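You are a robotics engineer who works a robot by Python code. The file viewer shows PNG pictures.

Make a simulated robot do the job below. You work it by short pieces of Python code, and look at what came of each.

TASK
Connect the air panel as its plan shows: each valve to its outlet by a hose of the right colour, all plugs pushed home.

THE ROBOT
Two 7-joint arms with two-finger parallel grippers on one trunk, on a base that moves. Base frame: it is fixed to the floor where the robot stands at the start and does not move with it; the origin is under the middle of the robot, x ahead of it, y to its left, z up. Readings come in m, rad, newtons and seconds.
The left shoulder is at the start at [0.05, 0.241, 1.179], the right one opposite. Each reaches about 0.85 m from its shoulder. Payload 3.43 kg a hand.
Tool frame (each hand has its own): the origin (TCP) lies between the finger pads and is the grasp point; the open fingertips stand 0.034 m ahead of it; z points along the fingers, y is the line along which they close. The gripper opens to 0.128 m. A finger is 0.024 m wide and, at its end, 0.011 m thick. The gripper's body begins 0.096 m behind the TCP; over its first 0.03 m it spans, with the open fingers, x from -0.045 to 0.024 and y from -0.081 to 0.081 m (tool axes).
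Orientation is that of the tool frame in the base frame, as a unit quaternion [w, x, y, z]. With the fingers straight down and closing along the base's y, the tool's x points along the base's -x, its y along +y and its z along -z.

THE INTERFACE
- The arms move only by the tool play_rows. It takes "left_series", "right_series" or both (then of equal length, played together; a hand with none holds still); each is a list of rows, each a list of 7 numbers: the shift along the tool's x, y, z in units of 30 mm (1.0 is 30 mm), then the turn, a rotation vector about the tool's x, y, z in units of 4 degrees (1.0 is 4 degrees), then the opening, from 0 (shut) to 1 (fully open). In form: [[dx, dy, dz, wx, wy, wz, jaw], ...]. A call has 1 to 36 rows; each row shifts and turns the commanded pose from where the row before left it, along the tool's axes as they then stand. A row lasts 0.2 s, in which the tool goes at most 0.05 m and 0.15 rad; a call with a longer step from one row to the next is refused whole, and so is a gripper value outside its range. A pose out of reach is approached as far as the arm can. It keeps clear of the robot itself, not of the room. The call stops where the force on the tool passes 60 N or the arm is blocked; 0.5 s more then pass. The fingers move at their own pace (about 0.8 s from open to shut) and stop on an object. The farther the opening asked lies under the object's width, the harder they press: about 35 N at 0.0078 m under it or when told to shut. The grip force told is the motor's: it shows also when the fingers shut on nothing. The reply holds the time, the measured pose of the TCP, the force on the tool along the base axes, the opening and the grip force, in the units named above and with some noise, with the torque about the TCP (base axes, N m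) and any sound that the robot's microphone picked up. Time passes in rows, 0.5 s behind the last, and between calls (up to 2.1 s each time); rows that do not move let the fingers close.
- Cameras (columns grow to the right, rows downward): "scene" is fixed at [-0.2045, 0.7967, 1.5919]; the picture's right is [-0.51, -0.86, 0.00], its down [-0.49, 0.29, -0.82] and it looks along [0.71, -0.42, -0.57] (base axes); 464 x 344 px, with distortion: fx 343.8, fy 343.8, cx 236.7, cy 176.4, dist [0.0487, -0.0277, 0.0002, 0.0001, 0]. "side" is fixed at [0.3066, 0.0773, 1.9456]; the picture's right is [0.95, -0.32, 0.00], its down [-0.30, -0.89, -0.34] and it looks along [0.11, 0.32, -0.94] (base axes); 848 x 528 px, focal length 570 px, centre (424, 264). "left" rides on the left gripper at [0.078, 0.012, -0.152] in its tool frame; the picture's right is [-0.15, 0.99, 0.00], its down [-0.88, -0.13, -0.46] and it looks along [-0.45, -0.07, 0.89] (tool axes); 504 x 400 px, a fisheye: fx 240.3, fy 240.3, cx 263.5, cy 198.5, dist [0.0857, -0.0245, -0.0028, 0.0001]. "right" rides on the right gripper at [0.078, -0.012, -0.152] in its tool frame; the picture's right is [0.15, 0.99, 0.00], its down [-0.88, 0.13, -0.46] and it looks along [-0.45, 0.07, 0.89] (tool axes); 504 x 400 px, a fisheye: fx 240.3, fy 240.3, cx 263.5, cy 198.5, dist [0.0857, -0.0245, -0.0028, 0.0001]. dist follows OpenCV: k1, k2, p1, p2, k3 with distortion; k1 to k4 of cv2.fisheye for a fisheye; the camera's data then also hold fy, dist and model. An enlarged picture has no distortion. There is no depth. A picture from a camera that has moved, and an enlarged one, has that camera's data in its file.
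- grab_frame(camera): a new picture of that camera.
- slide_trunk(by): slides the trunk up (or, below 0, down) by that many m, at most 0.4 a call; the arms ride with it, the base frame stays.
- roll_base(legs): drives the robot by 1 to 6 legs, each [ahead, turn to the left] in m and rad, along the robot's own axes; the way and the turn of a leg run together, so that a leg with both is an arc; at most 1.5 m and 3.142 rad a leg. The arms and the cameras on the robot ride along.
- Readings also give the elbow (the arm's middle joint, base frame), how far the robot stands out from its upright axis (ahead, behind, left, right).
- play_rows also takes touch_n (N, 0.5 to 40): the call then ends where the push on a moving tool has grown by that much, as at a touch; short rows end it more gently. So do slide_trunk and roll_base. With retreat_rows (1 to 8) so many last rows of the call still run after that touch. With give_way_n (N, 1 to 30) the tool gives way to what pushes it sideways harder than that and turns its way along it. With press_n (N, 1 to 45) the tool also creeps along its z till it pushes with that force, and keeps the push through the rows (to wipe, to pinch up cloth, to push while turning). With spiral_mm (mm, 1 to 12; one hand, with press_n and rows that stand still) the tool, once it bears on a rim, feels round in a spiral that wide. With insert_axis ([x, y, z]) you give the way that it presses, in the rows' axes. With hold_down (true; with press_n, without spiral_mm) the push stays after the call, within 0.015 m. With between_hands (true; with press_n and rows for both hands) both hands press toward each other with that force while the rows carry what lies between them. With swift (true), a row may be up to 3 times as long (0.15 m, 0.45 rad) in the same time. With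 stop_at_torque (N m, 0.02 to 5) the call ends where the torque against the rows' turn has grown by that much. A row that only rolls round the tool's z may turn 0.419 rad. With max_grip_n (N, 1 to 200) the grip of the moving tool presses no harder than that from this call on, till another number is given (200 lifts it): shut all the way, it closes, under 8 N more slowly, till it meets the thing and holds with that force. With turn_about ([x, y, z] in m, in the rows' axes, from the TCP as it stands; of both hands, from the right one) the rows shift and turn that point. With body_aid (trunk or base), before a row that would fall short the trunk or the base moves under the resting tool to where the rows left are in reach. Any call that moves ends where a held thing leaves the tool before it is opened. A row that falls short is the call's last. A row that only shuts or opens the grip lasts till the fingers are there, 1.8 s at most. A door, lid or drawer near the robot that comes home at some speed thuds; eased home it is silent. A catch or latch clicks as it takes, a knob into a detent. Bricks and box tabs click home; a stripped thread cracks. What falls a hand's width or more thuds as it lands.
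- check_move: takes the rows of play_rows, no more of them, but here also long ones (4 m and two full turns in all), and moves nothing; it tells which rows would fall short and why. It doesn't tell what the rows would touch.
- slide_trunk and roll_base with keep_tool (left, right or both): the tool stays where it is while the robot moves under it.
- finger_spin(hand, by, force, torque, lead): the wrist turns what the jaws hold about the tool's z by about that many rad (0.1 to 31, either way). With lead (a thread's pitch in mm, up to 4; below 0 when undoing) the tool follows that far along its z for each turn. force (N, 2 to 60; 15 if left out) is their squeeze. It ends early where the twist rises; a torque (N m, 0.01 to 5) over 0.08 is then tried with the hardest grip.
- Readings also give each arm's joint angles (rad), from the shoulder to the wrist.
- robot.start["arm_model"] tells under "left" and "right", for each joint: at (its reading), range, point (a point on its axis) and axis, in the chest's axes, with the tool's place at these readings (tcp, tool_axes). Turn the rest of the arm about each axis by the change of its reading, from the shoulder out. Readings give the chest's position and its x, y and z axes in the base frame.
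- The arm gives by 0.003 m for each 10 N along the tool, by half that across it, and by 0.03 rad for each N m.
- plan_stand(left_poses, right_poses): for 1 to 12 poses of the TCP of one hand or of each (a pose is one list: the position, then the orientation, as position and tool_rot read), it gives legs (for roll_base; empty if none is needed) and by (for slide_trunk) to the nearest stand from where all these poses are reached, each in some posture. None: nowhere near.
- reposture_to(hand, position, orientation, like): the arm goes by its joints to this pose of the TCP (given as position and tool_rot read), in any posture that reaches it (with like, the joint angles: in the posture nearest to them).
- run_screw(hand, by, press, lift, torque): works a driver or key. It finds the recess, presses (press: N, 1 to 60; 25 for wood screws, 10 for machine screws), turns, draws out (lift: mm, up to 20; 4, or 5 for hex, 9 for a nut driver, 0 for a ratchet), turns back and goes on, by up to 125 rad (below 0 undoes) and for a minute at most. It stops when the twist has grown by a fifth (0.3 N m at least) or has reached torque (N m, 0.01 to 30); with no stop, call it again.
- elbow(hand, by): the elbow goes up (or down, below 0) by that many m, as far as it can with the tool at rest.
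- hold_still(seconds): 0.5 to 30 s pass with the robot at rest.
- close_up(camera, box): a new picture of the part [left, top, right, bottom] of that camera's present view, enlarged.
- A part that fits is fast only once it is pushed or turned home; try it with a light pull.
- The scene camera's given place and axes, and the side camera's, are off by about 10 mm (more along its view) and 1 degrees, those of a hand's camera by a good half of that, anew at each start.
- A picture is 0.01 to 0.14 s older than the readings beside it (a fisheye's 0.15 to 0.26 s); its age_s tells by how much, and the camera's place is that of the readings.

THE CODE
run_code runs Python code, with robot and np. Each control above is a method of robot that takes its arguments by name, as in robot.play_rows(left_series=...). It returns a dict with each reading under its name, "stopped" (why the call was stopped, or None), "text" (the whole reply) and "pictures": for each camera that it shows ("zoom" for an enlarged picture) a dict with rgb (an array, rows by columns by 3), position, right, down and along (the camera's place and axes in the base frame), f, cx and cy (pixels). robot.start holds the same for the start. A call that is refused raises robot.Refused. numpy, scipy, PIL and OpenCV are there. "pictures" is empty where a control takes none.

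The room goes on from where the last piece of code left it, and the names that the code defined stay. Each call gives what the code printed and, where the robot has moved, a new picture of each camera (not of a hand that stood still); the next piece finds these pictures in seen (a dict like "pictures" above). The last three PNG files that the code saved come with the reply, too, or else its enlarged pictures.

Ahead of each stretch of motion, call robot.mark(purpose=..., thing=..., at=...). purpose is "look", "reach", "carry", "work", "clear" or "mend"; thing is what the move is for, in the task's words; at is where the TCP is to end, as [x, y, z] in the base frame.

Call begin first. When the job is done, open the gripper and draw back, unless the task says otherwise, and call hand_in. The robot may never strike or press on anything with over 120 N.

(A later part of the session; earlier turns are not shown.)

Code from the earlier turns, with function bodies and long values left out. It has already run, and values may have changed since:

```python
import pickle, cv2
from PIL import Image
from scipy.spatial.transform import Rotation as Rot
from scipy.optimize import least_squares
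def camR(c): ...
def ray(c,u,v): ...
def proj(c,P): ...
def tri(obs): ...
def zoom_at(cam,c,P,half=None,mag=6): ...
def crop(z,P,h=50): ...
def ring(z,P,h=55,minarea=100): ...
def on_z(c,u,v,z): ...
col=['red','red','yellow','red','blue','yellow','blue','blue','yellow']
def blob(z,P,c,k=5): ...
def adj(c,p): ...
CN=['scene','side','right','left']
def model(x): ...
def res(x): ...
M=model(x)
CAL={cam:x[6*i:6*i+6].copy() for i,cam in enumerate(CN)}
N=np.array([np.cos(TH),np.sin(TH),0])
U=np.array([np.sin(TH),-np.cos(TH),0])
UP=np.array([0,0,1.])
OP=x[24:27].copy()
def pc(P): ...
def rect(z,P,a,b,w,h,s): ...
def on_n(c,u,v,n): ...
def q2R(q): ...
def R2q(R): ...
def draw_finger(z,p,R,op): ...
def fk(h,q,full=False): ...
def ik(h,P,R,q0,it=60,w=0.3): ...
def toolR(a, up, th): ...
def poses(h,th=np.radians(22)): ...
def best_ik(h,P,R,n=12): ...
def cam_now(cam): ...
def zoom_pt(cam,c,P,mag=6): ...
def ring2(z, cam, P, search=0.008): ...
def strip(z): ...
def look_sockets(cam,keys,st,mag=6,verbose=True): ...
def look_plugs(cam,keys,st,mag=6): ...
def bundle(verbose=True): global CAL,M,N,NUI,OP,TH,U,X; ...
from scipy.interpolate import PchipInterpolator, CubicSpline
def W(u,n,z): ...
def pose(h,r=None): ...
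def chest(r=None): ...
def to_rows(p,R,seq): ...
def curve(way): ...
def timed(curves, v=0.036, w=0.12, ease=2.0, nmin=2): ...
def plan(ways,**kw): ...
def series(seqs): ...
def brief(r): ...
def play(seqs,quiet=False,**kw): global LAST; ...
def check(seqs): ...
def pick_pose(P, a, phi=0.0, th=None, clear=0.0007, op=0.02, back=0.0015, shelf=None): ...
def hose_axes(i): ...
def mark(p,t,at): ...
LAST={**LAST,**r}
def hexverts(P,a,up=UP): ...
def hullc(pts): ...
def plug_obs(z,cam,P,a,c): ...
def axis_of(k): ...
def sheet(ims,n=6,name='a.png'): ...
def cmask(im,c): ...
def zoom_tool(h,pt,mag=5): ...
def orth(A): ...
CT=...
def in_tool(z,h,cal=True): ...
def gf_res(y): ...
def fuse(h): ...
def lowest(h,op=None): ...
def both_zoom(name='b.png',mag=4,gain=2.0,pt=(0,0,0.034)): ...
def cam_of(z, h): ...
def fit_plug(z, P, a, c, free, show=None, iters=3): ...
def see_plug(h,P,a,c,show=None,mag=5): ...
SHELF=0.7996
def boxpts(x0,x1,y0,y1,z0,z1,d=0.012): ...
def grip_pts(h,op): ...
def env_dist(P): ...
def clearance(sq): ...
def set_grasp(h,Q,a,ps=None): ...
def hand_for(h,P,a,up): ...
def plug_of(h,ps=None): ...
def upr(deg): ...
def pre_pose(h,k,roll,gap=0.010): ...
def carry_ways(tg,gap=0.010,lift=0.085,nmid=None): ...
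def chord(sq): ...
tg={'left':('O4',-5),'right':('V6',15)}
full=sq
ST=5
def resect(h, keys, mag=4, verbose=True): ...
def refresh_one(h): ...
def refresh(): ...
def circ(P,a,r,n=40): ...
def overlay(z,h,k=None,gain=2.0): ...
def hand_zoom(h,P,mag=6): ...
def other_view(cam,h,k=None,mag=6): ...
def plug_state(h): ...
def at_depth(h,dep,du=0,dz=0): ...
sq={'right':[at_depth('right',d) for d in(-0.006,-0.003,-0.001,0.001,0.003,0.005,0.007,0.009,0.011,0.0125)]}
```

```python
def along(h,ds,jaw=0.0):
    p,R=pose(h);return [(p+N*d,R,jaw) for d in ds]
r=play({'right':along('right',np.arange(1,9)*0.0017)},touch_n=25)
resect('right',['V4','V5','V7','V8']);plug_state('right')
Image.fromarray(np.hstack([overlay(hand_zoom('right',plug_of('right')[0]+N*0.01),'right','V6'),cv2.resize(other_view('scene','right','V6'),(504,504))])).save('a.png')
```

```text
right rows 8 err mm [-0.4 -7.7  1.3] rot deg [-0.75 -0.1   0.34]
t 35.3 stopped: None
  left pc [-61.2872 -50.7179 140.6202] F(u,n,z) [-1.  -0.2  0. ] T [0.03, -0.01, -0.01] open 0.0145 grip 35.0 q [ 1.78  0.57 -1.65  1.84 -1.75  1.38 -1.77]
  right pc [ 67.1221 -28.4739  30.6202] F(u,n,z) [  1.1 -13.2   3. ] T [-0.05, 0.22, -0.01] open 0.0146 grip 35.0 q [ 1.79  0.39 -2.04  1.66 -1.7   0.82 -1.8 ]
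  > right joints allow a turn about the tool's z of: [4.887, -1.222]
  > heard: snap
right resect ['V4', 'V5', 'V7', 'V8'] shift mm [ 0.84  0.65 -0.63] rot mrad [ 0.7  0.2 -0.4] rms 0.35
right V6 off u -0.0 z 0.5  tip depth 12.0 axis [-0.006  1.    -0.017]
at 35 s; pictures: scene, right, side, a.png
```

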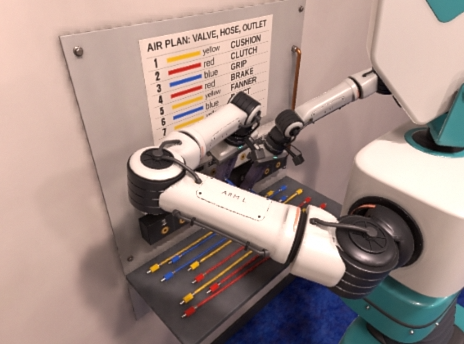

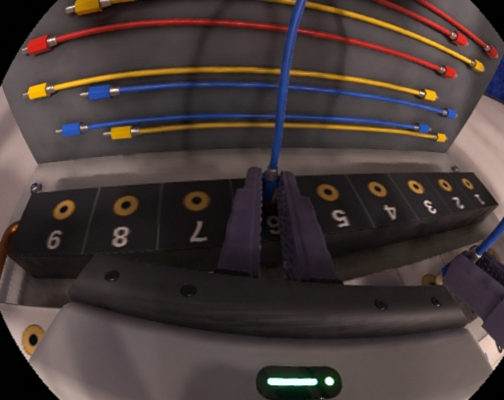

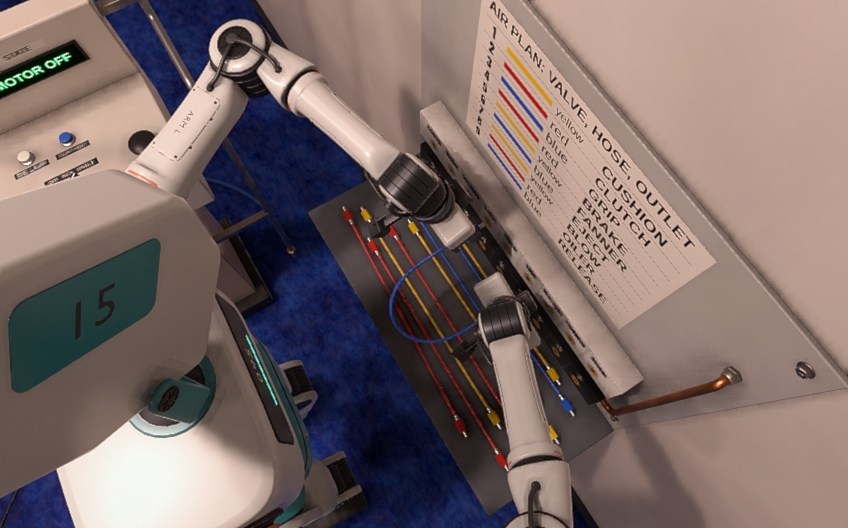

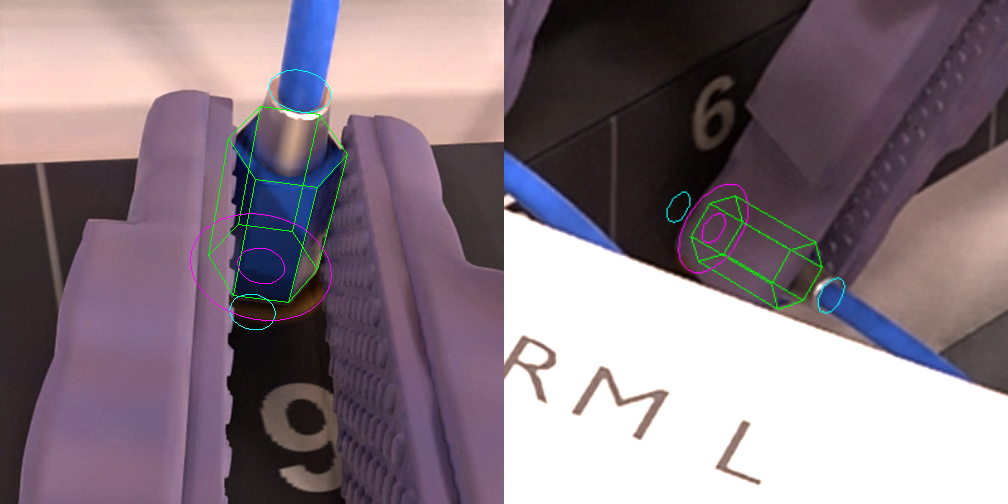

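```python
r=play({'right':along('right',[-0.004,-0.008,-0.0108,-0.0108,-0.0108])})
resect('right',['V4','V5','V7','V8']);plug_state('right')
resect('left',['V3','V4','V5','O2','O3','O6']);plug_state('left')
Image.fromarray(np.hstack([overlay(hand_zoom(h,plug_of(h)[0]+N*0.01),h,tg[h][0]) for h in('left','right')])).save('a.png')
```

```text
right rows 5 err mm [-0.2  9.4 -0.9] rot deg [ 1.36  0.16 -0.22]
t 36.4 stopped: None
  left pc [-63.6336 -47.1804 138.9202] F(u,n,z) [-1.   0.  -0.3] T [0.01, 0.01, -0.02] open 0.0145 grip 34.8 q [ 1.78  0.57 -1.65  1.84 -1.75  1.38 -1.77]
  right pc [ 67.47   -29.1731  28.8202] F(u,n,z) [-0.2  5.4 -2.1] T [0.04, -0.16, 0.01] open 0.0146 grip 35.4 q [ 1.79  0.4  -2.05  1.69 -1.76  0.8  -1.74]
  > right joints allow a turn about the tool's z of: [4.887, -1.222]
right resect ['V4', 'V5', 'V7', 'V8'] shift mm [ 0.34  0.54 -0.59] rot mrad [0.2 0.1 0.2] rms 0.36
right V6 off u -0.0 z 0.0  tip depth 12.1 axis [-0.002  1.     0.007]
left resect ['V3', 'V4', 'V5', 'O2', 'O3', 'O6'] shift mm [-0.96  0.3  -0.04] rot mrad [-0.8  0.2  1. ] rms 0.23
left O4 off u -0.8 z -0.9  tip depth -7.2 axis [-0.001  1.     0.006]
at 36 s; pictures: scene, side, a.png
```

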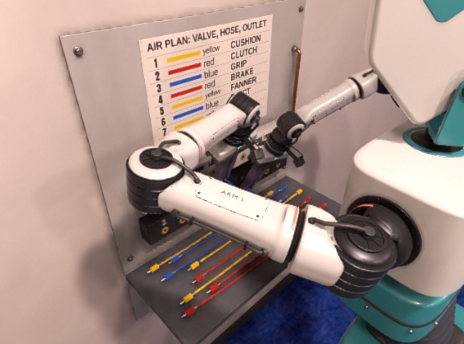

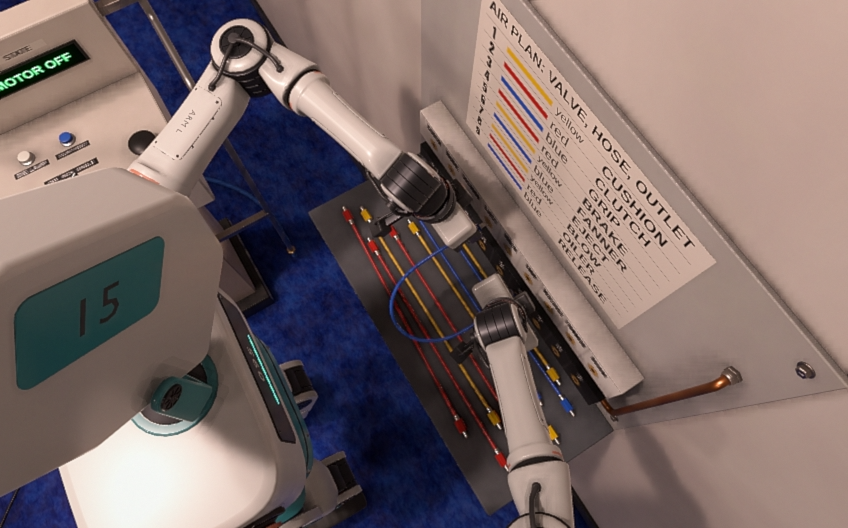

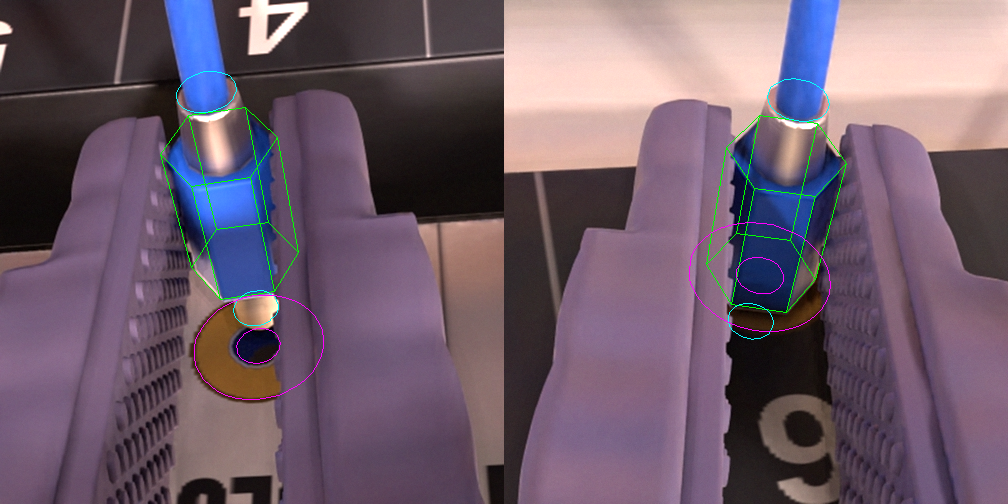

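```python
def near_keys(k):
    i=int(k[1]);ks=[k[0]+str(j) for j in(i-2,i-1,i+1,i+2,i-3,i+3) if 1<=j<=9]
    if k[0]=='O': ks+=['V%d'%j for j in(i-1,i,i+1) if 1<=j<=9]
    return [q for q in ks if q not in FULL]
FULL={'V6'}
NAME=dict(zip(['O%d'%i for i in range(1,10)],'CLUTCH BRAKE CUSHION EJECT OILER GRIP RELEASE FANNER BLOW'.split()));NAME.update({'V%d'%i:'valve %d'%i for i in range(1,10)})
def Fn(h): return np.array(LAST[h+'_contact_force'])@np.c_[U,N,UP]
def heard(r): return [l for l in r['text'].split('\n') if l.startswith('heard') or 'leav' in l or 'slip' in l]
def enter(h,c,du=0,dz=0):
    k=tg[h][0];mark('work','%s hose plug into %s'%(c,NAME[k]),at_depth(h,0.012)[0])
    d0=(plug_of(h)[0]-M[k])@N+0.025
    ds=list(np.arange(-0.002,d0+0.001,-0.004)[::-1])+[0.0,0.002,0.004]
    r=play({h:[at_depth(h,d,du,dz) for d in ds]},touch_n=5,quiet=True)
    resect(h,near_keys(k),verbose=False);plug_state(h);print('  F',np.round(Fn(h),1),r['stopped'],heard(r))
    return (plug_of(h)[0]-M[k])@N+0.025>0.0025
def push(h,to=0.0200):
    k=tg[h][0];d0=(plug_of(h)[0]-M[k])@N+0.025;n=max(2,int(np.ceil((to-d0)/0.0022)))
    r=play({h:along(h,np.arange(1,n+1)/n*(to-d0))},touch_n=25,quiet=True)
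    resect(h,near_keys(k),verbose=False);plug_state(h);print('  F',np.round(Fn(h),1),r['stopped'],heard(r))
    return any('snap' in l for l in heard(r))
def tug(h,f=5.0):
    k=tg[h][0];d=(Fn(h)[1]-f)/1750
    r=play({h:along(h,[d*.4,d*.8,d,d,d])},quiet=True)
    resect(h,near_keys(k),verbose=False);plug_state(h);print('  F',np.round(Fn(h),1),r['stopped'],heard(r))
    ok=Fn(h)[1]>2.5 and (plug_of(h)[0]-M[k])@N+0.025>0.0105
    if ok: FULL.add(k)
    print(k,'HOLDS' if ok else 'NOT SURE');return ok
def views(name='a.png'):
    Image.fromarray(np.hstack([overlay(hand_zoom(h,plug_of(h)[0]+N*0.01),h,tg[h][0]) for h in('left','right')])).save(name)
if enter('left','blue') and push('left'): tug('left')
views()
```

```text
left O4 off u 1.2 z 0.5  tip depth -0.5 axis [-0.  1.  0.]
  F [ 0.3  0.4 -0.7] stopped in row 5 (left hand): the force on the tool changed by as much as was asked; the commanded pose now lies on the row's line, as far along as the tool got []
at 38 s; pictures: scene, left, side, a.png
```

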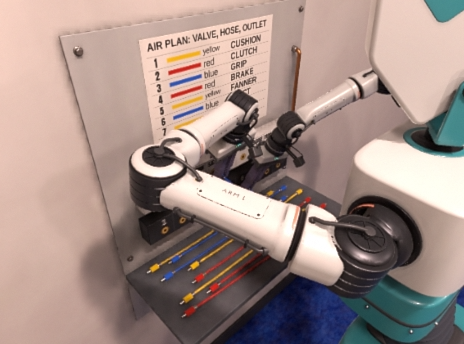

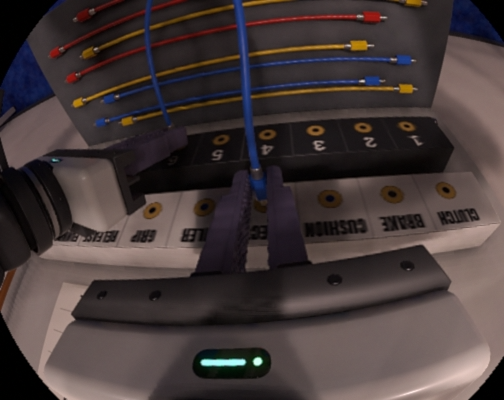

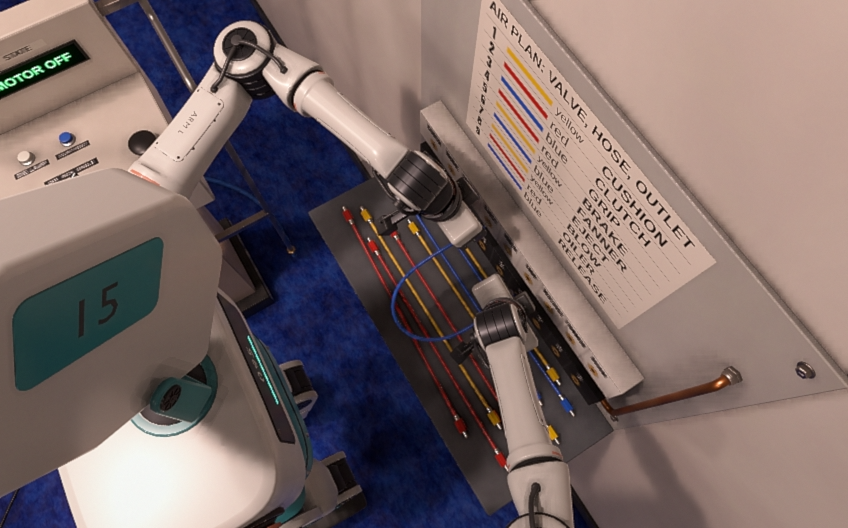

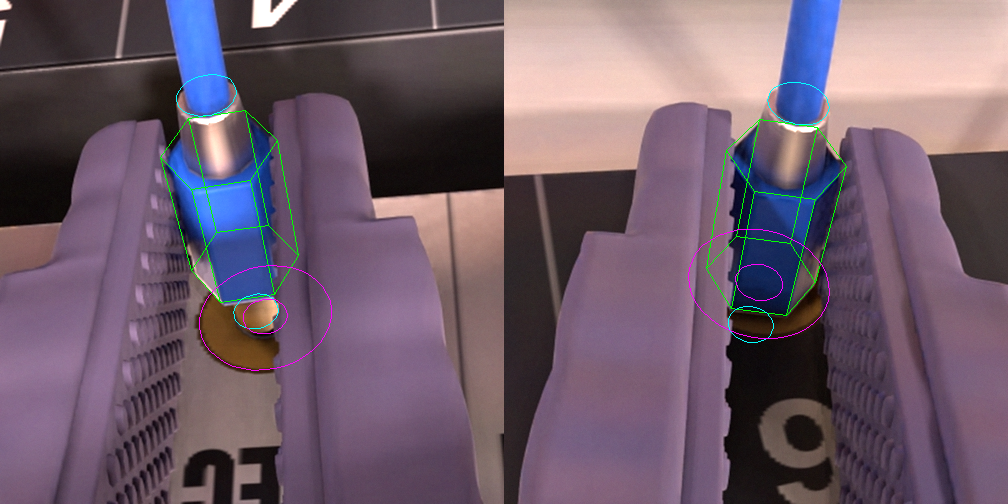

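```python
mark('work','blue hose plug into EJECT',at_depth('left',0.012)[0])
r=play({'left':[at_depth('left',d) for d in(-0.0006,-0.0003,0.001,0.0025,0.004,0.005)]},touch_n=6,quiet=True)
resect('left',near_keys('O4'),verbose=False);plug_state('left');print(Fn('left'),r['stopped'])
if (plug_of('left')[0]-M['O4'])@N+0.025>0.0025 and push('left'): tug('left')
resect('right',['V4','V5','V7','V8']);plug_state('right')
views()
```

```text
left O4 off u 0.2 z 0.4  tip depth 2.2 axis [ 0.003  1.    -0.003]
[ 1.911  -3.6398  1.2   ] None
right resect ['V4', 'V5', 'V7', 'V8'] shift mm [ 0.29  0.4  -0.61] rot mrad [ 0.7  0.2 -0.2] rms 0.37
right V6 off u 0.0 z 0.0  tip depth 12.0 axis [-0.002  1.     0.009]
at 39 s; pictures: scene, side, a.png
```

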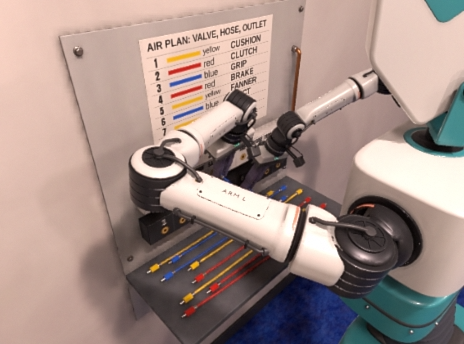

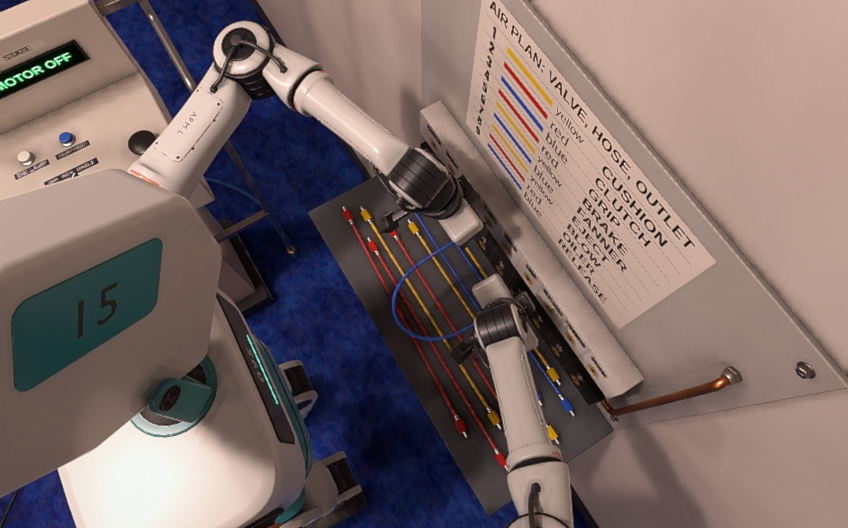

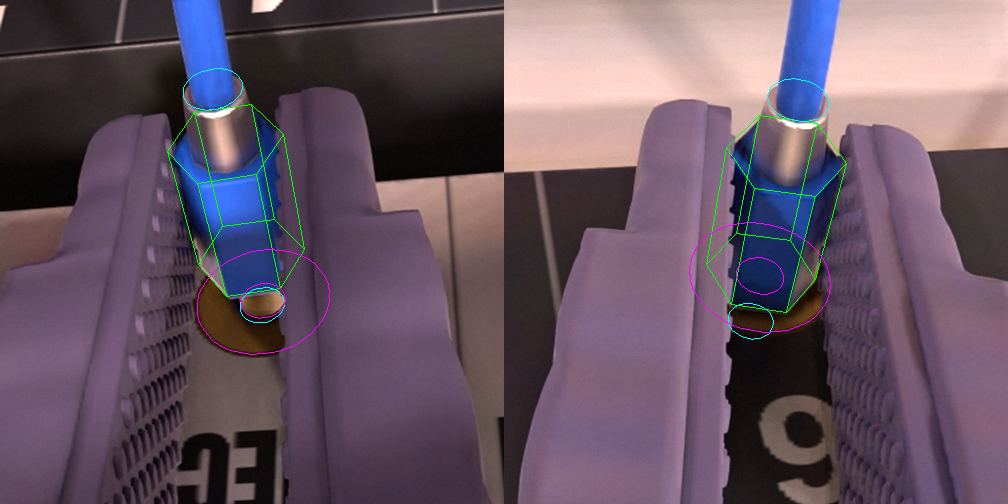

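```python
def push(h,to=0.0200):
    k=tg[h][0];F=Fn(h);d0=(plug_of(h)[0]-M[k])@N+0.025-min(F[1],0)/1750;n=max(2,int(np.ceil((to-d0)/0.0022)))
    lat=U*(F[0]/2500 if abs(F[0])>1.2 else 0)
    r=play({h:[(p+lat,R,j) for p,R,j in along(h,np.arange(1,n+1)/n*(to-d0))]},touch_n=25,quiet=True)
    resect(h,near_keys(k),verbose=False);plug_state(h);print('  F',np.round(Fn(h),1),r['stopped'],heard(r))
    return any('snap' in l for l in heard(r))
if push('left'): tug('left')
views()
```

```text
left O4 off u 0.1 z 0.7  tip depth 11.6 axis [ 0.005  1.    -0.016]
  F [ -1.1 -16.3   0.6] None ['heard: snap']
left O4 off u 0.1 z 0.3  tip depth 11.5 axis [0.004 1.    0.004]
  F [ 2.7  5.1 -0.7] None []
O4 HOLDS
at 42 s; pictures: scene, left, side, a.png
```

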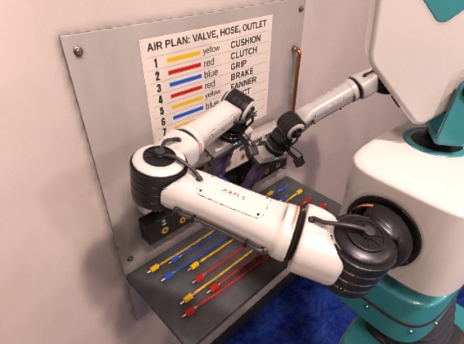

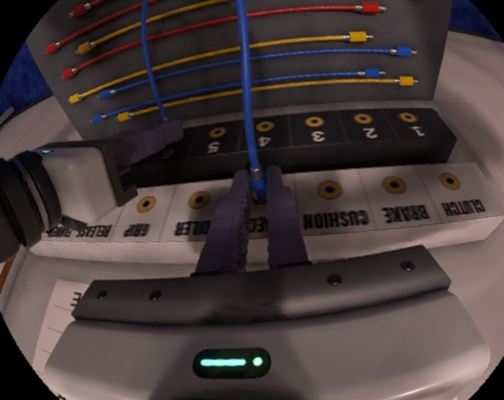

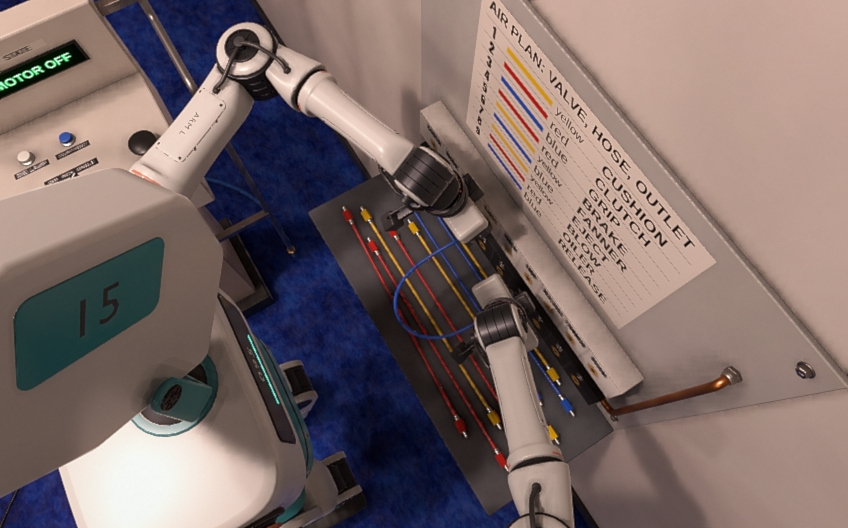

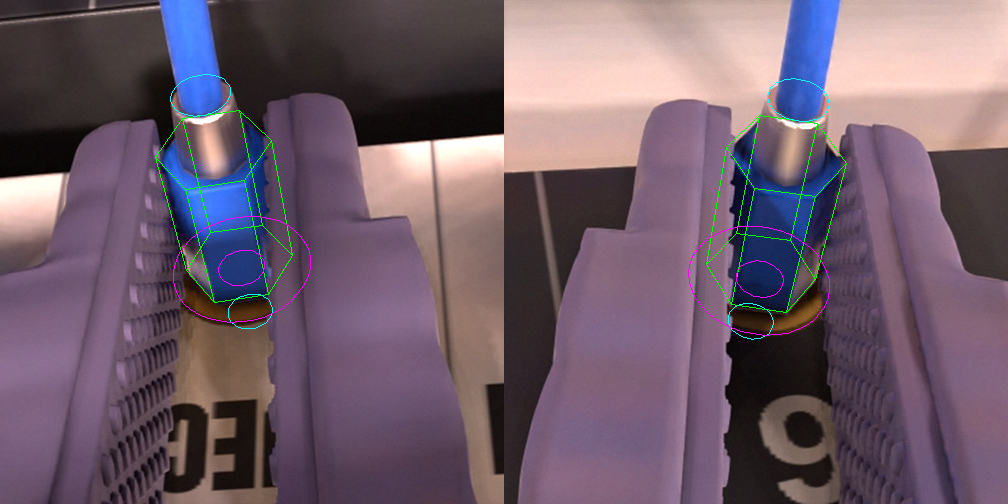

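```python
from scipy.optimize import minimize
def rod(A,ta,B,tb,L=0.457,n=30,lg=0.25,x0=None):
    # elastica with gravity; A,B ends (panel coords), ta,tb tangents pointing into the hose; lg=(EI/w)^(1/3)
    h=L/n
    if x0 is None:
        t=np.linspace(0,1,n+1)[:,None];k=L*0.62
        x0=(1-t)**3*A+3*(1-t)**2*t*(A+ta*k)+3*(1-t)*t*t*(B+tb*k)+t**3*B
        s=np.r_[0,np.cumsum(np.linalg.norm(np.diff(x0,axis=0),axis=1))];x0=np.array([np.interp(np.linspace(0,s[-1],n+1),s,x0[:,i]) for i in range(3)]).T
    ks=3e7*h/0.015
    def f(v):
        P=np.vstack([A,v.reshape(-1,3)*1e-3,B]);e=np.diff(P,axis=0);l=np.linalg.norm(e,axis=1)[:,None];T=np.vstack([ta,e/l,-tb])
        wv=np.ones((n+1,1));wv[0]=wv[-1]=2;d=np.diff(T,axis=0)
        E=0.5*(wv*d*d).sum()/h+0.5*ks*((l-h)**2).sum()+P[:,2].sum()*h/lg**3
        gT=(wv*d)[:-1]/h-(wv*d)[1:]/h;t_=T[1:-1];ge=(gT-t_*(gT*t_).sum(1,keepdims=True))/l+ks*(l-h)*t_
        g=ge[:-1]-ge[1:];g[:,2]+=h/lg**3
        return E,g.ravel()*1e-3
    r=minimize(f,x0[1:-1].ravel()*1e3,jac=True,method='L-BFGS-B',options=dict(maxiter=6000,maxfun=20000,ftol=1e-14,gtol=1e-8))
    return np.vstack([A,r.x.reshape(-1,3)*1e-3,B])
BM=lambda:np.c_[U,N,UP]
def toW(c): return OP+np.asarray(c)@BM().T
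CON={1:3,2:1,3:6,4:2,5:8,6:4,7:9,8:5,9:7};CCOL={1:'yellow',2:'red',3:'blue',4:'red',5:'yellow',6:'blue',7:'yellow',8:'red',9:'blue'}
def loop(i,lg):
    d=np.array([0,-1.,0]);return rod(pc(M['V%d'%i])+d*0.035,d,pc(M['O%d'%CON[i]])+d*0.035,d,lg=lg)
cur={cam:cam_now(cam) for cam in CN};outs=[]
Ls={lg:loop(6,lg) for lg in(0.17,0.22,0.35)}
for cam,box in(('side',[370,220,530,370]),('scene',[190,130,330,260])):
    z=adj(robot.close_up(camera=cam,box=box)['pictures']['zoom'],CAL[cam]);im=z['rgb'].copy()
    for (lg,Lp),c in zip(Ls.items(),[(255,0,255),(0,255,0),(0,255,255)]): cv2.polylines(im,[np.int32(proj(z,toW(Lp)))],False,c,1)
    outs.append(cv2.resize(im,None,fx=528/im.shape[0],fy=528/im.shape[0]))
Image.fromarray(np.hstack(outs)).save('a.png')
outs=[]
for cam in('left','right'):
    z=adj(cam_of(cur[cam],cam),CAL[cam]);im=z['rgb'].copy()
    for (lg,Lp),c in zip(Ls.items(),[(255,0,255),(0,255,0),(0,255,255)]):
        for uv in proj(z,toW(Lp)): cv2.circle(im,tuple(np.int32(uv)),1,c,-1)
    outs.append(im)
Image.fromarray(np.hstack(outs)).save('b.png')
for lg,Lp in Ls.items(): print(lg,Lp[15])
```

```text
0.17 [-0.0175 -0.2157  0.025 ]
0.22 [-0.0083 -0.2187  0.0409]
0.35 [-0.002  -0.2195  0.0514]
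at 42 s; pictures: a.png, b.png
```

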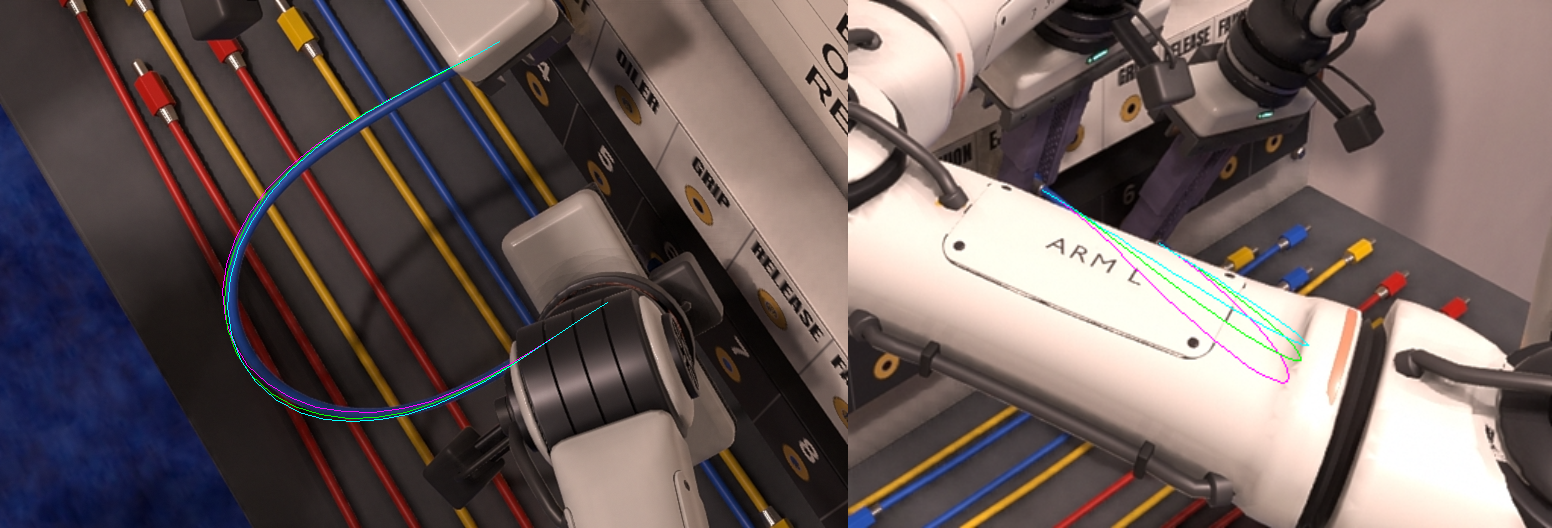

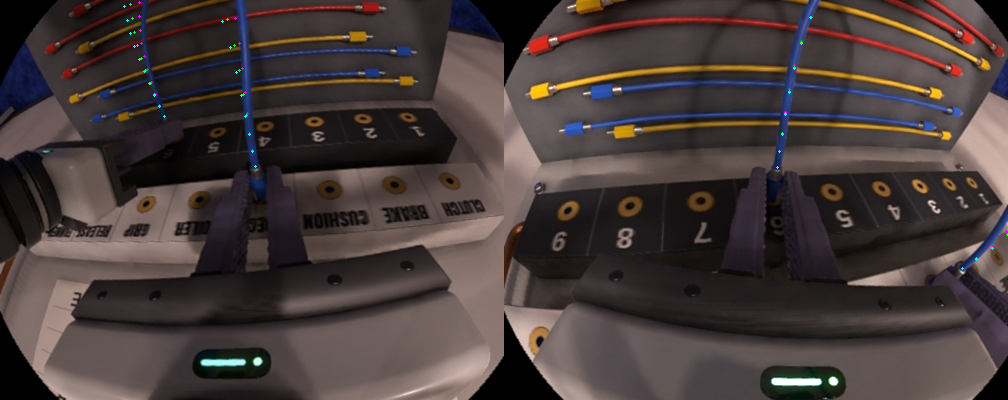

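```python
LOOP={i:loop(i,0.22) for i in CON}
def dense(P,k=3):
    t=np.arange(len(P));s=np.linspace(0,len(P)-1,(len(P)-1)*k+1);return CubicSpline(t,P)(s)
LW={i:toW(dense(LOOP[i])) for i in CON}
def sd_box(P,lo,hi):
    q=np.maximum(np.array(lo)-P,P-np.array(hi));return np.linalg.norm(np.maximum(q,0),axis=1)+np.minimum(q.max(1),0)
def sd_cap(P,a,b,r):
    a=np.array(a);b=np.array(b);t=np.clip((P-a)@(b-a)/((b-a)@(b-a)),0,1);return np.linalg.norm(P-a-t[:,None]*(b-a),axis=1)-r
PARTS=['tip','finger','body','box','cam','stalk','neck','wrist']
def sd_grip(h,p,R,op,Pw):
    P=(Pw-p)@R;o=max(op,0.0145)/2;cy=CT[h][0][1];Q=P.copy();Q[:,1]=np.abs(Q[:,1])
    return np.array([sd_box(Q,(-.012,o,-.01),(.012,o+.011,.034)),sd_box(Q,(-.013,o,-.096),(.013,o+.017,-.01)),sd_box(P,(-.025,-.067,-.17),(.025,.067,-.096)),sd_box(P,(-.047,-.022,-.15),(-.024,.022,-.096)),
      sd_box(P,(.062,cy-.02,-.185),(.105,cy+.02,-.143)),sd_cap(P,(.08,cy,-.175),(.04,0,-.195),.012),sd_cap(P,(0,0,-.17),(0,0,-.2),.04),sd_cap(P,(0,0,-.236),(0,0,-.24),.062)])
def loop_clear(h,p,R,op,cs):
    best=(1,None,None)
    for c in cs:
        d=sd_grip(h,p,R,op,LW[c])-0.003;i,j=np.unravel_index(d.argmin(),d.shape)
        if d[i,j]<best[0]: best=(d[i,j],c,PARTS[i])
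    return best
VH={i:('left' if CON[i]>i else 'right') for i in CON}
print('rows: hose end, theta; cols: loops',list(CON))
for i in (0,1,2,3,5,6):
    for h,s,j in(('left','L',0),('right','R',1)):
        o=[]
        for th in(10,20):
            p,R=pick_pose(M[s+str(i)],hose_axes(i)[j],th=np.radians(th),phi=np.radians(10 if i==6 else 0),back=0.003)
            o.append(' '.join('%4d'%(loop_clear(h,p,R,0.021,[c])[0]*1000) for c in CON))
        print(s,i,col[i][0],'| th10',o[0],'| th20',o[1])
```

```text
rows: hose end, theta; cols: loops [1, 2, 3, 4, 5, 6, 7, 8, 9]
L 0 r | th10   -1  -27   73   -4  182   98  289  168  275 | th20   -5  -21   44  -13  150   77  255  143  247
R 0 r | th10  175  244   21  135  -19   36  -22  -13  -27 | th20  149  210   12  104  -30    2  -11  -15  -31
L 1 r | th10  -19  -11   18  -35   93   14  198   77  183 | th20  -35   -7   -5  -20   63    1  165   59  158
R 1 r | th10  262  332   96  217   -4  104  -30   25    2 | th20  234  296   75  183   -9   72  -20   -5   -7
L 2 y | th10    2  -34   47   -1  153   76  265  141  253 | th20   -9    0   13  -32  121   61  230  118  225
R 2 y | th10  190  260   27  145  -35   45    0    0   -6 | th20  165  225   14  113  -16   13  -10  -10  -32
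L 3 r | th10    0    1   34  -35   90   24  202   79  191 | th20  -36  -10   22    0   59    1  168   64  165
R 3 r | th10  252  321   80  204    1   89  -37   33    0 | th20  225  285   66  170  -31   57   -1   21  -11
L 5 y | th10  -16  -11   29  -20   71   27  184   62  173 | th20  -36    2    5   13   38  -13  151   44  149
R 5 y | th10  270  339   96  221   13  104  -28   35    5 | th20  243  303   80  186  -29   73  -19   23   -3
L 6 b | th10   -3  -33   38   -7  142   74  258  133  249 | th20   -9    0    6  -39  110   56  223  111  222
R 6 b | th10  195  263   32  146  -40   41   12   -3    1 | th20  171  228    9  114   -6    9   21  -10  -37
at 42 s; pictures: none, as the robot has not moved
```

```python
def plug_pts(k):
    t=np.linspace(0.001,0.035,8);return np.vstack([circ(M[k]-N*s,N,0.005 if s<0.026 else 0.002,9) for s in t])
for i in CON: LW[i]=np.vstack([toW(dense(LOOP[i])),plug_pts('V%d'%i),plug_pts('O%d'%CON[i])])
def ins_pose(k,th,roll,dep=0.012):
    R=toolR(N,upr(roll),np.radians(th));return M[k]+N*(dep-0.025)-R@np.array([-0.0028,0,0.033]),R
for v in (1,2,3,4,5,7,8,9):
    print('V%d'%v,VH[v])
    for th in(18,22,28):
        o=[]
        for roll in(-45,-30,-22,-18,-15,-12,0,12,15,18,22,30,45):
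            p,R=ins_pose('V%d'%v,th,roll);d,c,pt=loop_clear(VH[v],p,R,0.0145,[c for c in CON if c!=v])
            o.append('%d:%d(%d%s)'%(roll,d*1000,c,pt[0]))
        f,b=grip_pts(VH[v],0.0145);print('  th',th,' '.join(o),'panel',int(env_dist(b@R.T+p).min()*1000))
```

```text
V1 left
  th 18 -45:31(2b) -30:12(2b) -22:6(2b) -18:3(2b) -15:0(2f) -12:-5(2f) 0:0(2b) 12:-7(4b) 15:-8(4b) 18:-8(4b) 22:-9(4b) 30:-10(4b) 45:-6(4b) panel 10
  th 22 -45:26(2b) -30:7(2b) -22:1(2b) -18:-1(2b) -15:-2(2b) -12:-5(2f) 0:-5(2b) 12:-10(4b) 15:-11(4b) 18:-12(4b) 22:-13(4b) 30:-14(4b) 45:-9(4b) panel 20
  th 28 -45:17(2b) -30:0(2b) -22:-6(2b) -18:-8(2b) -15:-9(2b) -12:-9(2b) 0:-10(2b) 12:-15(4b) 15:-16(4b) 18:-17(4b) 22:-19(4b) 30:-19(4b) 45:-14(4b) panel 34
V2 right
  th 18 -45:10(1f) -30:15(4b) -22:8(4b) -18:4(4f) -15:0(4f) -12:-5(4f) 0:1(4b) 12:-7(1b) 15:-8(1b) 18:-9(1b) 22:-10(1b) 30:-22(6b) 45:-25(6b) panel 10
  th 22 -45:10(1f) -30:10(4b) -22:4(4b) -18:1(4b) -15:0(4f) -12:-5(4f) 0:-2(4b) 12:-10(1b) 15:-12(1b) 18:-13(1b) 22:-14(1b) 30:-22(6b) 45:-27(6b) panel 20
  th 28 -45:10(1f) -30:2(4b) -22:-2(4b) -18:-5(4b) -15:-6(4b) -12:-7(4b) 0:-8(4b) 12:-16(1b) 15:-17(1b) 18:-19(1b) 22:-20(1b) 30:-22(6b) 45:-23(6b) panel 34
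V3 left
  th 18 -45:-26(2b) -30:-20(2b) -22:-10(4b) -18:-9(4b) -15:-8(4b) -12:-7(4b) 0:1(4b) 12:-7(6b) 15:-8(6b) 18:-8(6b) 22:-9(6b) 30:-20(8b) 45:-25(8b) panel 10
  th 22 -45:-25(2b) -30:-20(2b) -22:-14(4b) -18:-13(4b) -15:-12(4b) -12:-10(4b) 0:-2(6b) 12:-10(6b) 15:-11(6b) 18:-12(6b) 22:-13(6b) 30:-20(8b) 45:-27(8b) panel 20
  th 28 -45:-30(2n) -30:-21(4b) -22:-20(4b) -18:-19(4b) -15:-17(4b) -12:-16(4b) 0:-8(6b) 12:-15(6b) 15:-16(6b) 18:-17(6b) 22:-19(6b) 30:-19(6b) 45:-23(8b) panel 34
V4 right
  th 18 -45:-6(1b) -30:-10(1b) -22:-9(1b) -18:-8(1b) -15:-8(1b) -12:-7(1b) 0:1(6b) 12:-5(8b) 15:-7(8b) 18:-8(8b) 22:-9(8b) 30:-20(3b) 45:-25(3b) panel 10
  th 22 -45:-9(1b) -30:-14(1b) -22:-13(1b) -18:-12(1b) -15:-11(1b) -12:-10(1b) 0:-2(6b) 12:-8(8b) 15:-10(8b) 18:-11(8b) 22:-12(8b) 30:-20(3b) 45:-27(3b) panel 20
  th 28 -45:-14(1b) -30:-19(1b) -22:-19(1b) -18:-17(1b) -15:-16(1b) -12:-15(1b) 0:-8(6b) 12:-13(8b) 15:-15(8b) 18:-16(8b) 22:-17(8b) 30:-20(3b) 45:-25(3b) panel 34
V5 left
  th 18 -45:-25(1b) -30:-22(1b) -22:-10(6b) -18:-9(6b) -15:-8(6b) -12:-7(6b) 0:1(6b) 12:-5(3b) 15:-7(3b) 18:-8(3b) 22:-9(3b) 30:-22(9b) 45:-25(9b) panel 10
  th 22 -45:-27(1b) -30:-22(1b) -22:-14(6b) -18:-13(6b) -15:-12(6b) -12:-10(6b) 0:-2(6b) 12:-8(3b) 15:-10(3b) 18:-11(3b) 22:-12(3b) 30:-22(9b) 45:-27(9b) panel 20
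  th 28 -45:-23(1b) -30:-22(1b) -22:-20(6b) -18:-19(6b) -15:-17(6b) -12:-16(6b) 0:-7(6b) 12:-13(3b) 15:-14(3b) 18:-16(3b) 22:-17(3b) 30:-22(9b) 45:-23(9b) panel 34
V7 left
  th 18 -45:-25(8b) -30:-20(8b) -22:-9(3b) -18:-8(3b) -15:-7(3b) -12:-5(3b) 0:1(9b) 12:-5(5b) 15:-7(5b) 18:-8(5b) 22:-9(5b) 30:-9(5b) 45:-6(5b) panel 10
  th 22 -45:-27(8b) -30:-20(8b) -22:-12(3b) -18:-11(3b) -15:-10(3b) -12:-8(3b) 0:-2(9b) 12:-8(5b) 15:-10(5b) 18:-11(5b) 22:-12(5b) 30:-13(5b) 45:-8(5b) panel 20
  th 28 -45:-25(8b) -30:-20(8b) -22:-17(3b) -18:-16(3b) -15:-15(3b) -12:-13(3b) 0:-8(9b) 12:-13(5b) 15:-14(5b) 18:-16(5b) 22:-17(5b) 30:-17(5b) 45:-13(5b) panel 34
V8 right
  th 18 -45:-25(3b) -30:-20(3b) -22:-10(9b) -18:-9(9b) -15:-8(9b) -12:-7(9b) 0:1(9b) 12:-7(7b) 15:-8(7b) 18:-9(7b) 22:-10(7b) 30:-11(7b) 45:-8(7b) panel 10
  th 22 -45:-27(3b) -30:-20(3b) -22:-14(9b) -18:-13(9b) -15:-12(9b) -12:-10(9b) 0:-2(9b) 12:-10(7b) 15:-12(7b) 18:-13(7b) 22:-14(7b) 30:-15(7b) 45:-11(7b) panel 20
  th 28 -45:-23(3b) -30:-21(9b) -22:-20(9b) -18:-19(9b) -15:-17(9b) -12:-16(9b) 0:-7(9b) 12:-16(7b) 15:-17(7b) 18:-19(7b) 22:-20(7b) 30:-21(7b) 45:-17(7b) panel 34
V9 right
  th 18 -45:-6(5b) -30:-9(5b) -22:-9(5b) -18:-8(5b) -15:-7(5b) -12:-5(5b) 0:1(7b) 12:-5(7f) 15:0(7f) 18:4(7f) 22:8(7b) 30:15(7b) 45:33(7b) panel 31
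  th 22 -45:-9(5b) -30:-13(5b) -22:-12(5b) -18:-11(5b) -15:-10(5b) -12:-8(5b) 0:-2(7b) 12:-5(7f) 15:0(7f) 18:1(7b) 22:4(7b) 30:10(7b) 45:28(7b) panel 36
  th 28 -45:-15(5b) -30:-18(5b) -22:-17(5b) -18:-16(5b) -15:-15(5b) -12:-13(5b) 0:-8(7b) 12:-7(7b) 15:-6(7b) 18:-5(7b) 22:-2(7b) 30:2(7b) 45:20(7b) panel 45
at 42 s; pictures: none, as the robot has not moved
```

```python
DONE=[6]
def loops_clearance(sq,cs=None,skip=0):
    cs=DONE if cs is None else cs
    for h in sq:
        o=[loop_clear(h,p,R,j,cs) for p,R,j in sq[h]]
        print(h,'loops mm:',' '.join('%d%s'%(d*1000,'' if d>0.008 else '(%d%s)'%(c,pt)) for d,c,pt in o))
def ik_track(sq):
    cp,cR=chest()
    for h in sq:
        q=np.array(LAST[h+'_joint angles']);ms=[]
        for p,R,j in sq[h]:
            q,e,mg=ik(h,cR.T@(p-cp),cR.T@R,q,it=14,w=0.1);ms.append(mg if e<1e-3 else -1)
        print(h,'min joint margin %.2f'%min(ms),'end q',np.round(q,2))
def report(sq): clearance(sq);loops_clearance(sq);ik_track(sq);check(sq)
OPN=0.022
def release_rows():
    # ease the test pull, then open in place
    sq={}
    for h in('left','right'):
        p,R=pose(h);p=p+N*np.clip(Fn(h)[1]/1750,0,0.004);sq[h]=[(p,R,0.0),(p,R,OPN)]
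    return sq
def plan_from(start,ways,**kw):
    cv={h:curve([start[h][-1]]+list(wy)) for h,wy in ways.items()};s=timed(cv,**kw)
    return {h:list(start[h])+s[h] for h in ways}
def mixR(R0,R1,t): return Rot.from_rotvec(Rot.from_matrix(R1@R0.T).as_rotvec()*t).as_matrix()@R0
def tipW(u,n,z,R): return W(u,n,OP[2]+z)-R[:,2]*0.034   # TCP from the fingertip centre in panel coords
TH_V,TH_O=np.radians(19),np.radians(12)
aL,aR=hose_axes(0)
PK_={'left':pick_pose(M['L0'],aL,th=TH_O,op=OPN,back=0.003,shelf=SHELF,clear=0),'right':pick_pose(M['R0'],aR,th=TH_V,phi=np.radians(4),op=OPN,back=0.003,shelf=SHELF,clear=0)}
rel=release_rows();ways={}
for h,s in(('left',-1),('right',1)):
    p,R,_=rel[h][-1];pp,Rp=PK_[h];c0=pc(p+R[:,2]*0.034);c1=pc(pp+Rp[:,2]*0.034)
    R2=mixR(R,Rp,0.35);R3=mixR(R,Rp,0.85)
    ways[h]=[(p-R[:,2]*0.03,R,OPN),(tipW(c0[0]*.35+c1[0]*.65,-0.085,c0[2]*.8+0.02,R2),R2,OPN),(tipW(c1[0]+s*0.02,c1[1]+0.012,c1[2]+0.075,R3),R3,OPN),(pp+UP*0.016,Rp,OPN)]
sq=plan_from(rel,ways,v=0.036,w=0.12);report(sq)
```

```text
left min clearance mm finger-panel, finger-shelf, body: [ 1.6 16.  56.7] rows [ 1 19  0]
right min clearance mm finger-panel, finger-shelf, body: [ 5.1 16.  22.5] rows [ 1 19  0]
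hand-hand mm 52 row 0 of 20
left loops mm: 0(6tip) 2(6tip) 2(6tip) 18 18 40 69 96 117 133 137 138 143 135 130 127 119 108 96 90
right loops mm: 0(6tip) 3(6tip) 1(6tip) 19 22 26 36 48 60 71 82 93 103 106 98 89 73 52 27 18
left min joint margin 0.34 end q [ 1.33  1.06 -1.77  2.03 -1.98  1.44 -0.52]
right min joint margin 0.37 end q [ 1.48  0.45 -1.97  1.95 -1.89  1.53  0.02]
every row is in reach
at 42 s; pictures: scene, side
```

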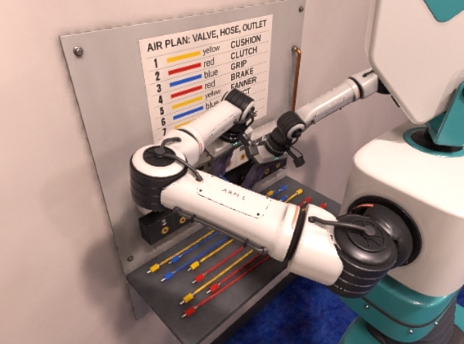

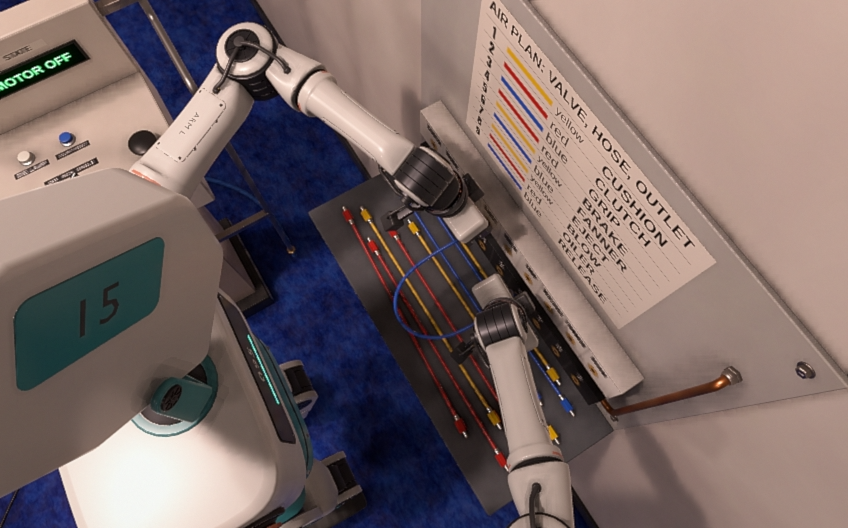

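```python
def release(thing,dist=0.03):
    sq={}
    for h in('left','right'):
        p,R=pose(h);F=Fn(h);d=dist[h] if isinstance(dist,dict) else dist
        LAST[h+'_position']=p-N*np.clip(F[1]/1750,0,0.004)-U*(F[0]/3500 if abs(F[0])>1.5 else 0)   # where the hand is commanded to
        sq[h]=[(p,R,0.0),(p,R,OPN)]+[(p-R[:,2]*d*t,R,OPN) for t in([0.15,0.55,1.0] if np.max(list(dist.values()) if isinstance(dist,dict) else dist)<0.05 else [0.06,0.2,0.45,0.7,0.9,1.0])]
    mark('clear',thing,sq['left'][-1][0]);r=play(sq,quiet=True);refresh();print('released',r['stopped'],heard(r),np.round(Fn('left'),1),np.round(Fn('right'),1),LAST['left_opening'],LAST['right_opening'])
release('blue hose')
sq=plan({h:w[1:] for h,w in ways.items()});clearance(sq);loops_clearance(sq)
mark('reach','red hose',PK_['left'][0]);r=play(sq);refresh()
sh=[];QL=see_plug('left',M['L0'],aL,'red',sh);QR=see_plug('right',M['R0'],aR,'red',sh);sheet(sh,2)
```

```text
released None [] [ 0.9 -0.1 -0.5] [0.  0.1 0.2] 0.0228 0.0224
left min clearance mm finger-panel, finger-shelf, body: [18.  16.  73.1] rows [ 0 16  0]
right min clearance mm finger-panel, finger-shelf, body: [19.9 16.  38.5] rows [ 0 16  0]
hand-hand mm 68 row 0 of 17
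left loops mm: 17 20 42 70 95 116 132 137 138 143 136 130 127 119 108 96 90
right loops mm: 21 24 28 37 47 59 70 81 92 102 106 99 89 73 52 27 18
left rows 17 err mm [-2.2 -0.1  2.4] rot deg [-0.    0.14 -0.23]
right rows 17 err mm [ 0.9  2.  -1.5] rot deg [-0.1   0.03  0.09]
t 48.1 stopped: None
  left pc [-294.3504 -177.4152  -69.4798] F(u,n,z) [ 0.1 -0.  -0.5] T [-0.01, 0.02, 0.01] open 0.0228 grip 0.2 q [ 1.45  1.05 -1.91  2.04 -1.94  1.39 -0.5 ]
  right pc [ 184.5528 -204.4535  -71.6798] F(u,n,z) [-0.6 -0.2 -0.4] T [0.0, 0.0, 0.0] open 0.0224 grip 0.3 q [ 1.65  0.37 -2.17  1.94 -1.78  1.35  0.06]
  > left joints allow a turn about the tool's z of: [2.443, -3.491]
  > right joints allow a turn about the tool's z of: [2.967, -2.967]
left plug moved by [1.1 0.6 0. ] score 0.135
right plug moved by [-1.9  0.1  0. ] score 0.147
at 48 s; pictures: scene, right, left, side, a.png
```

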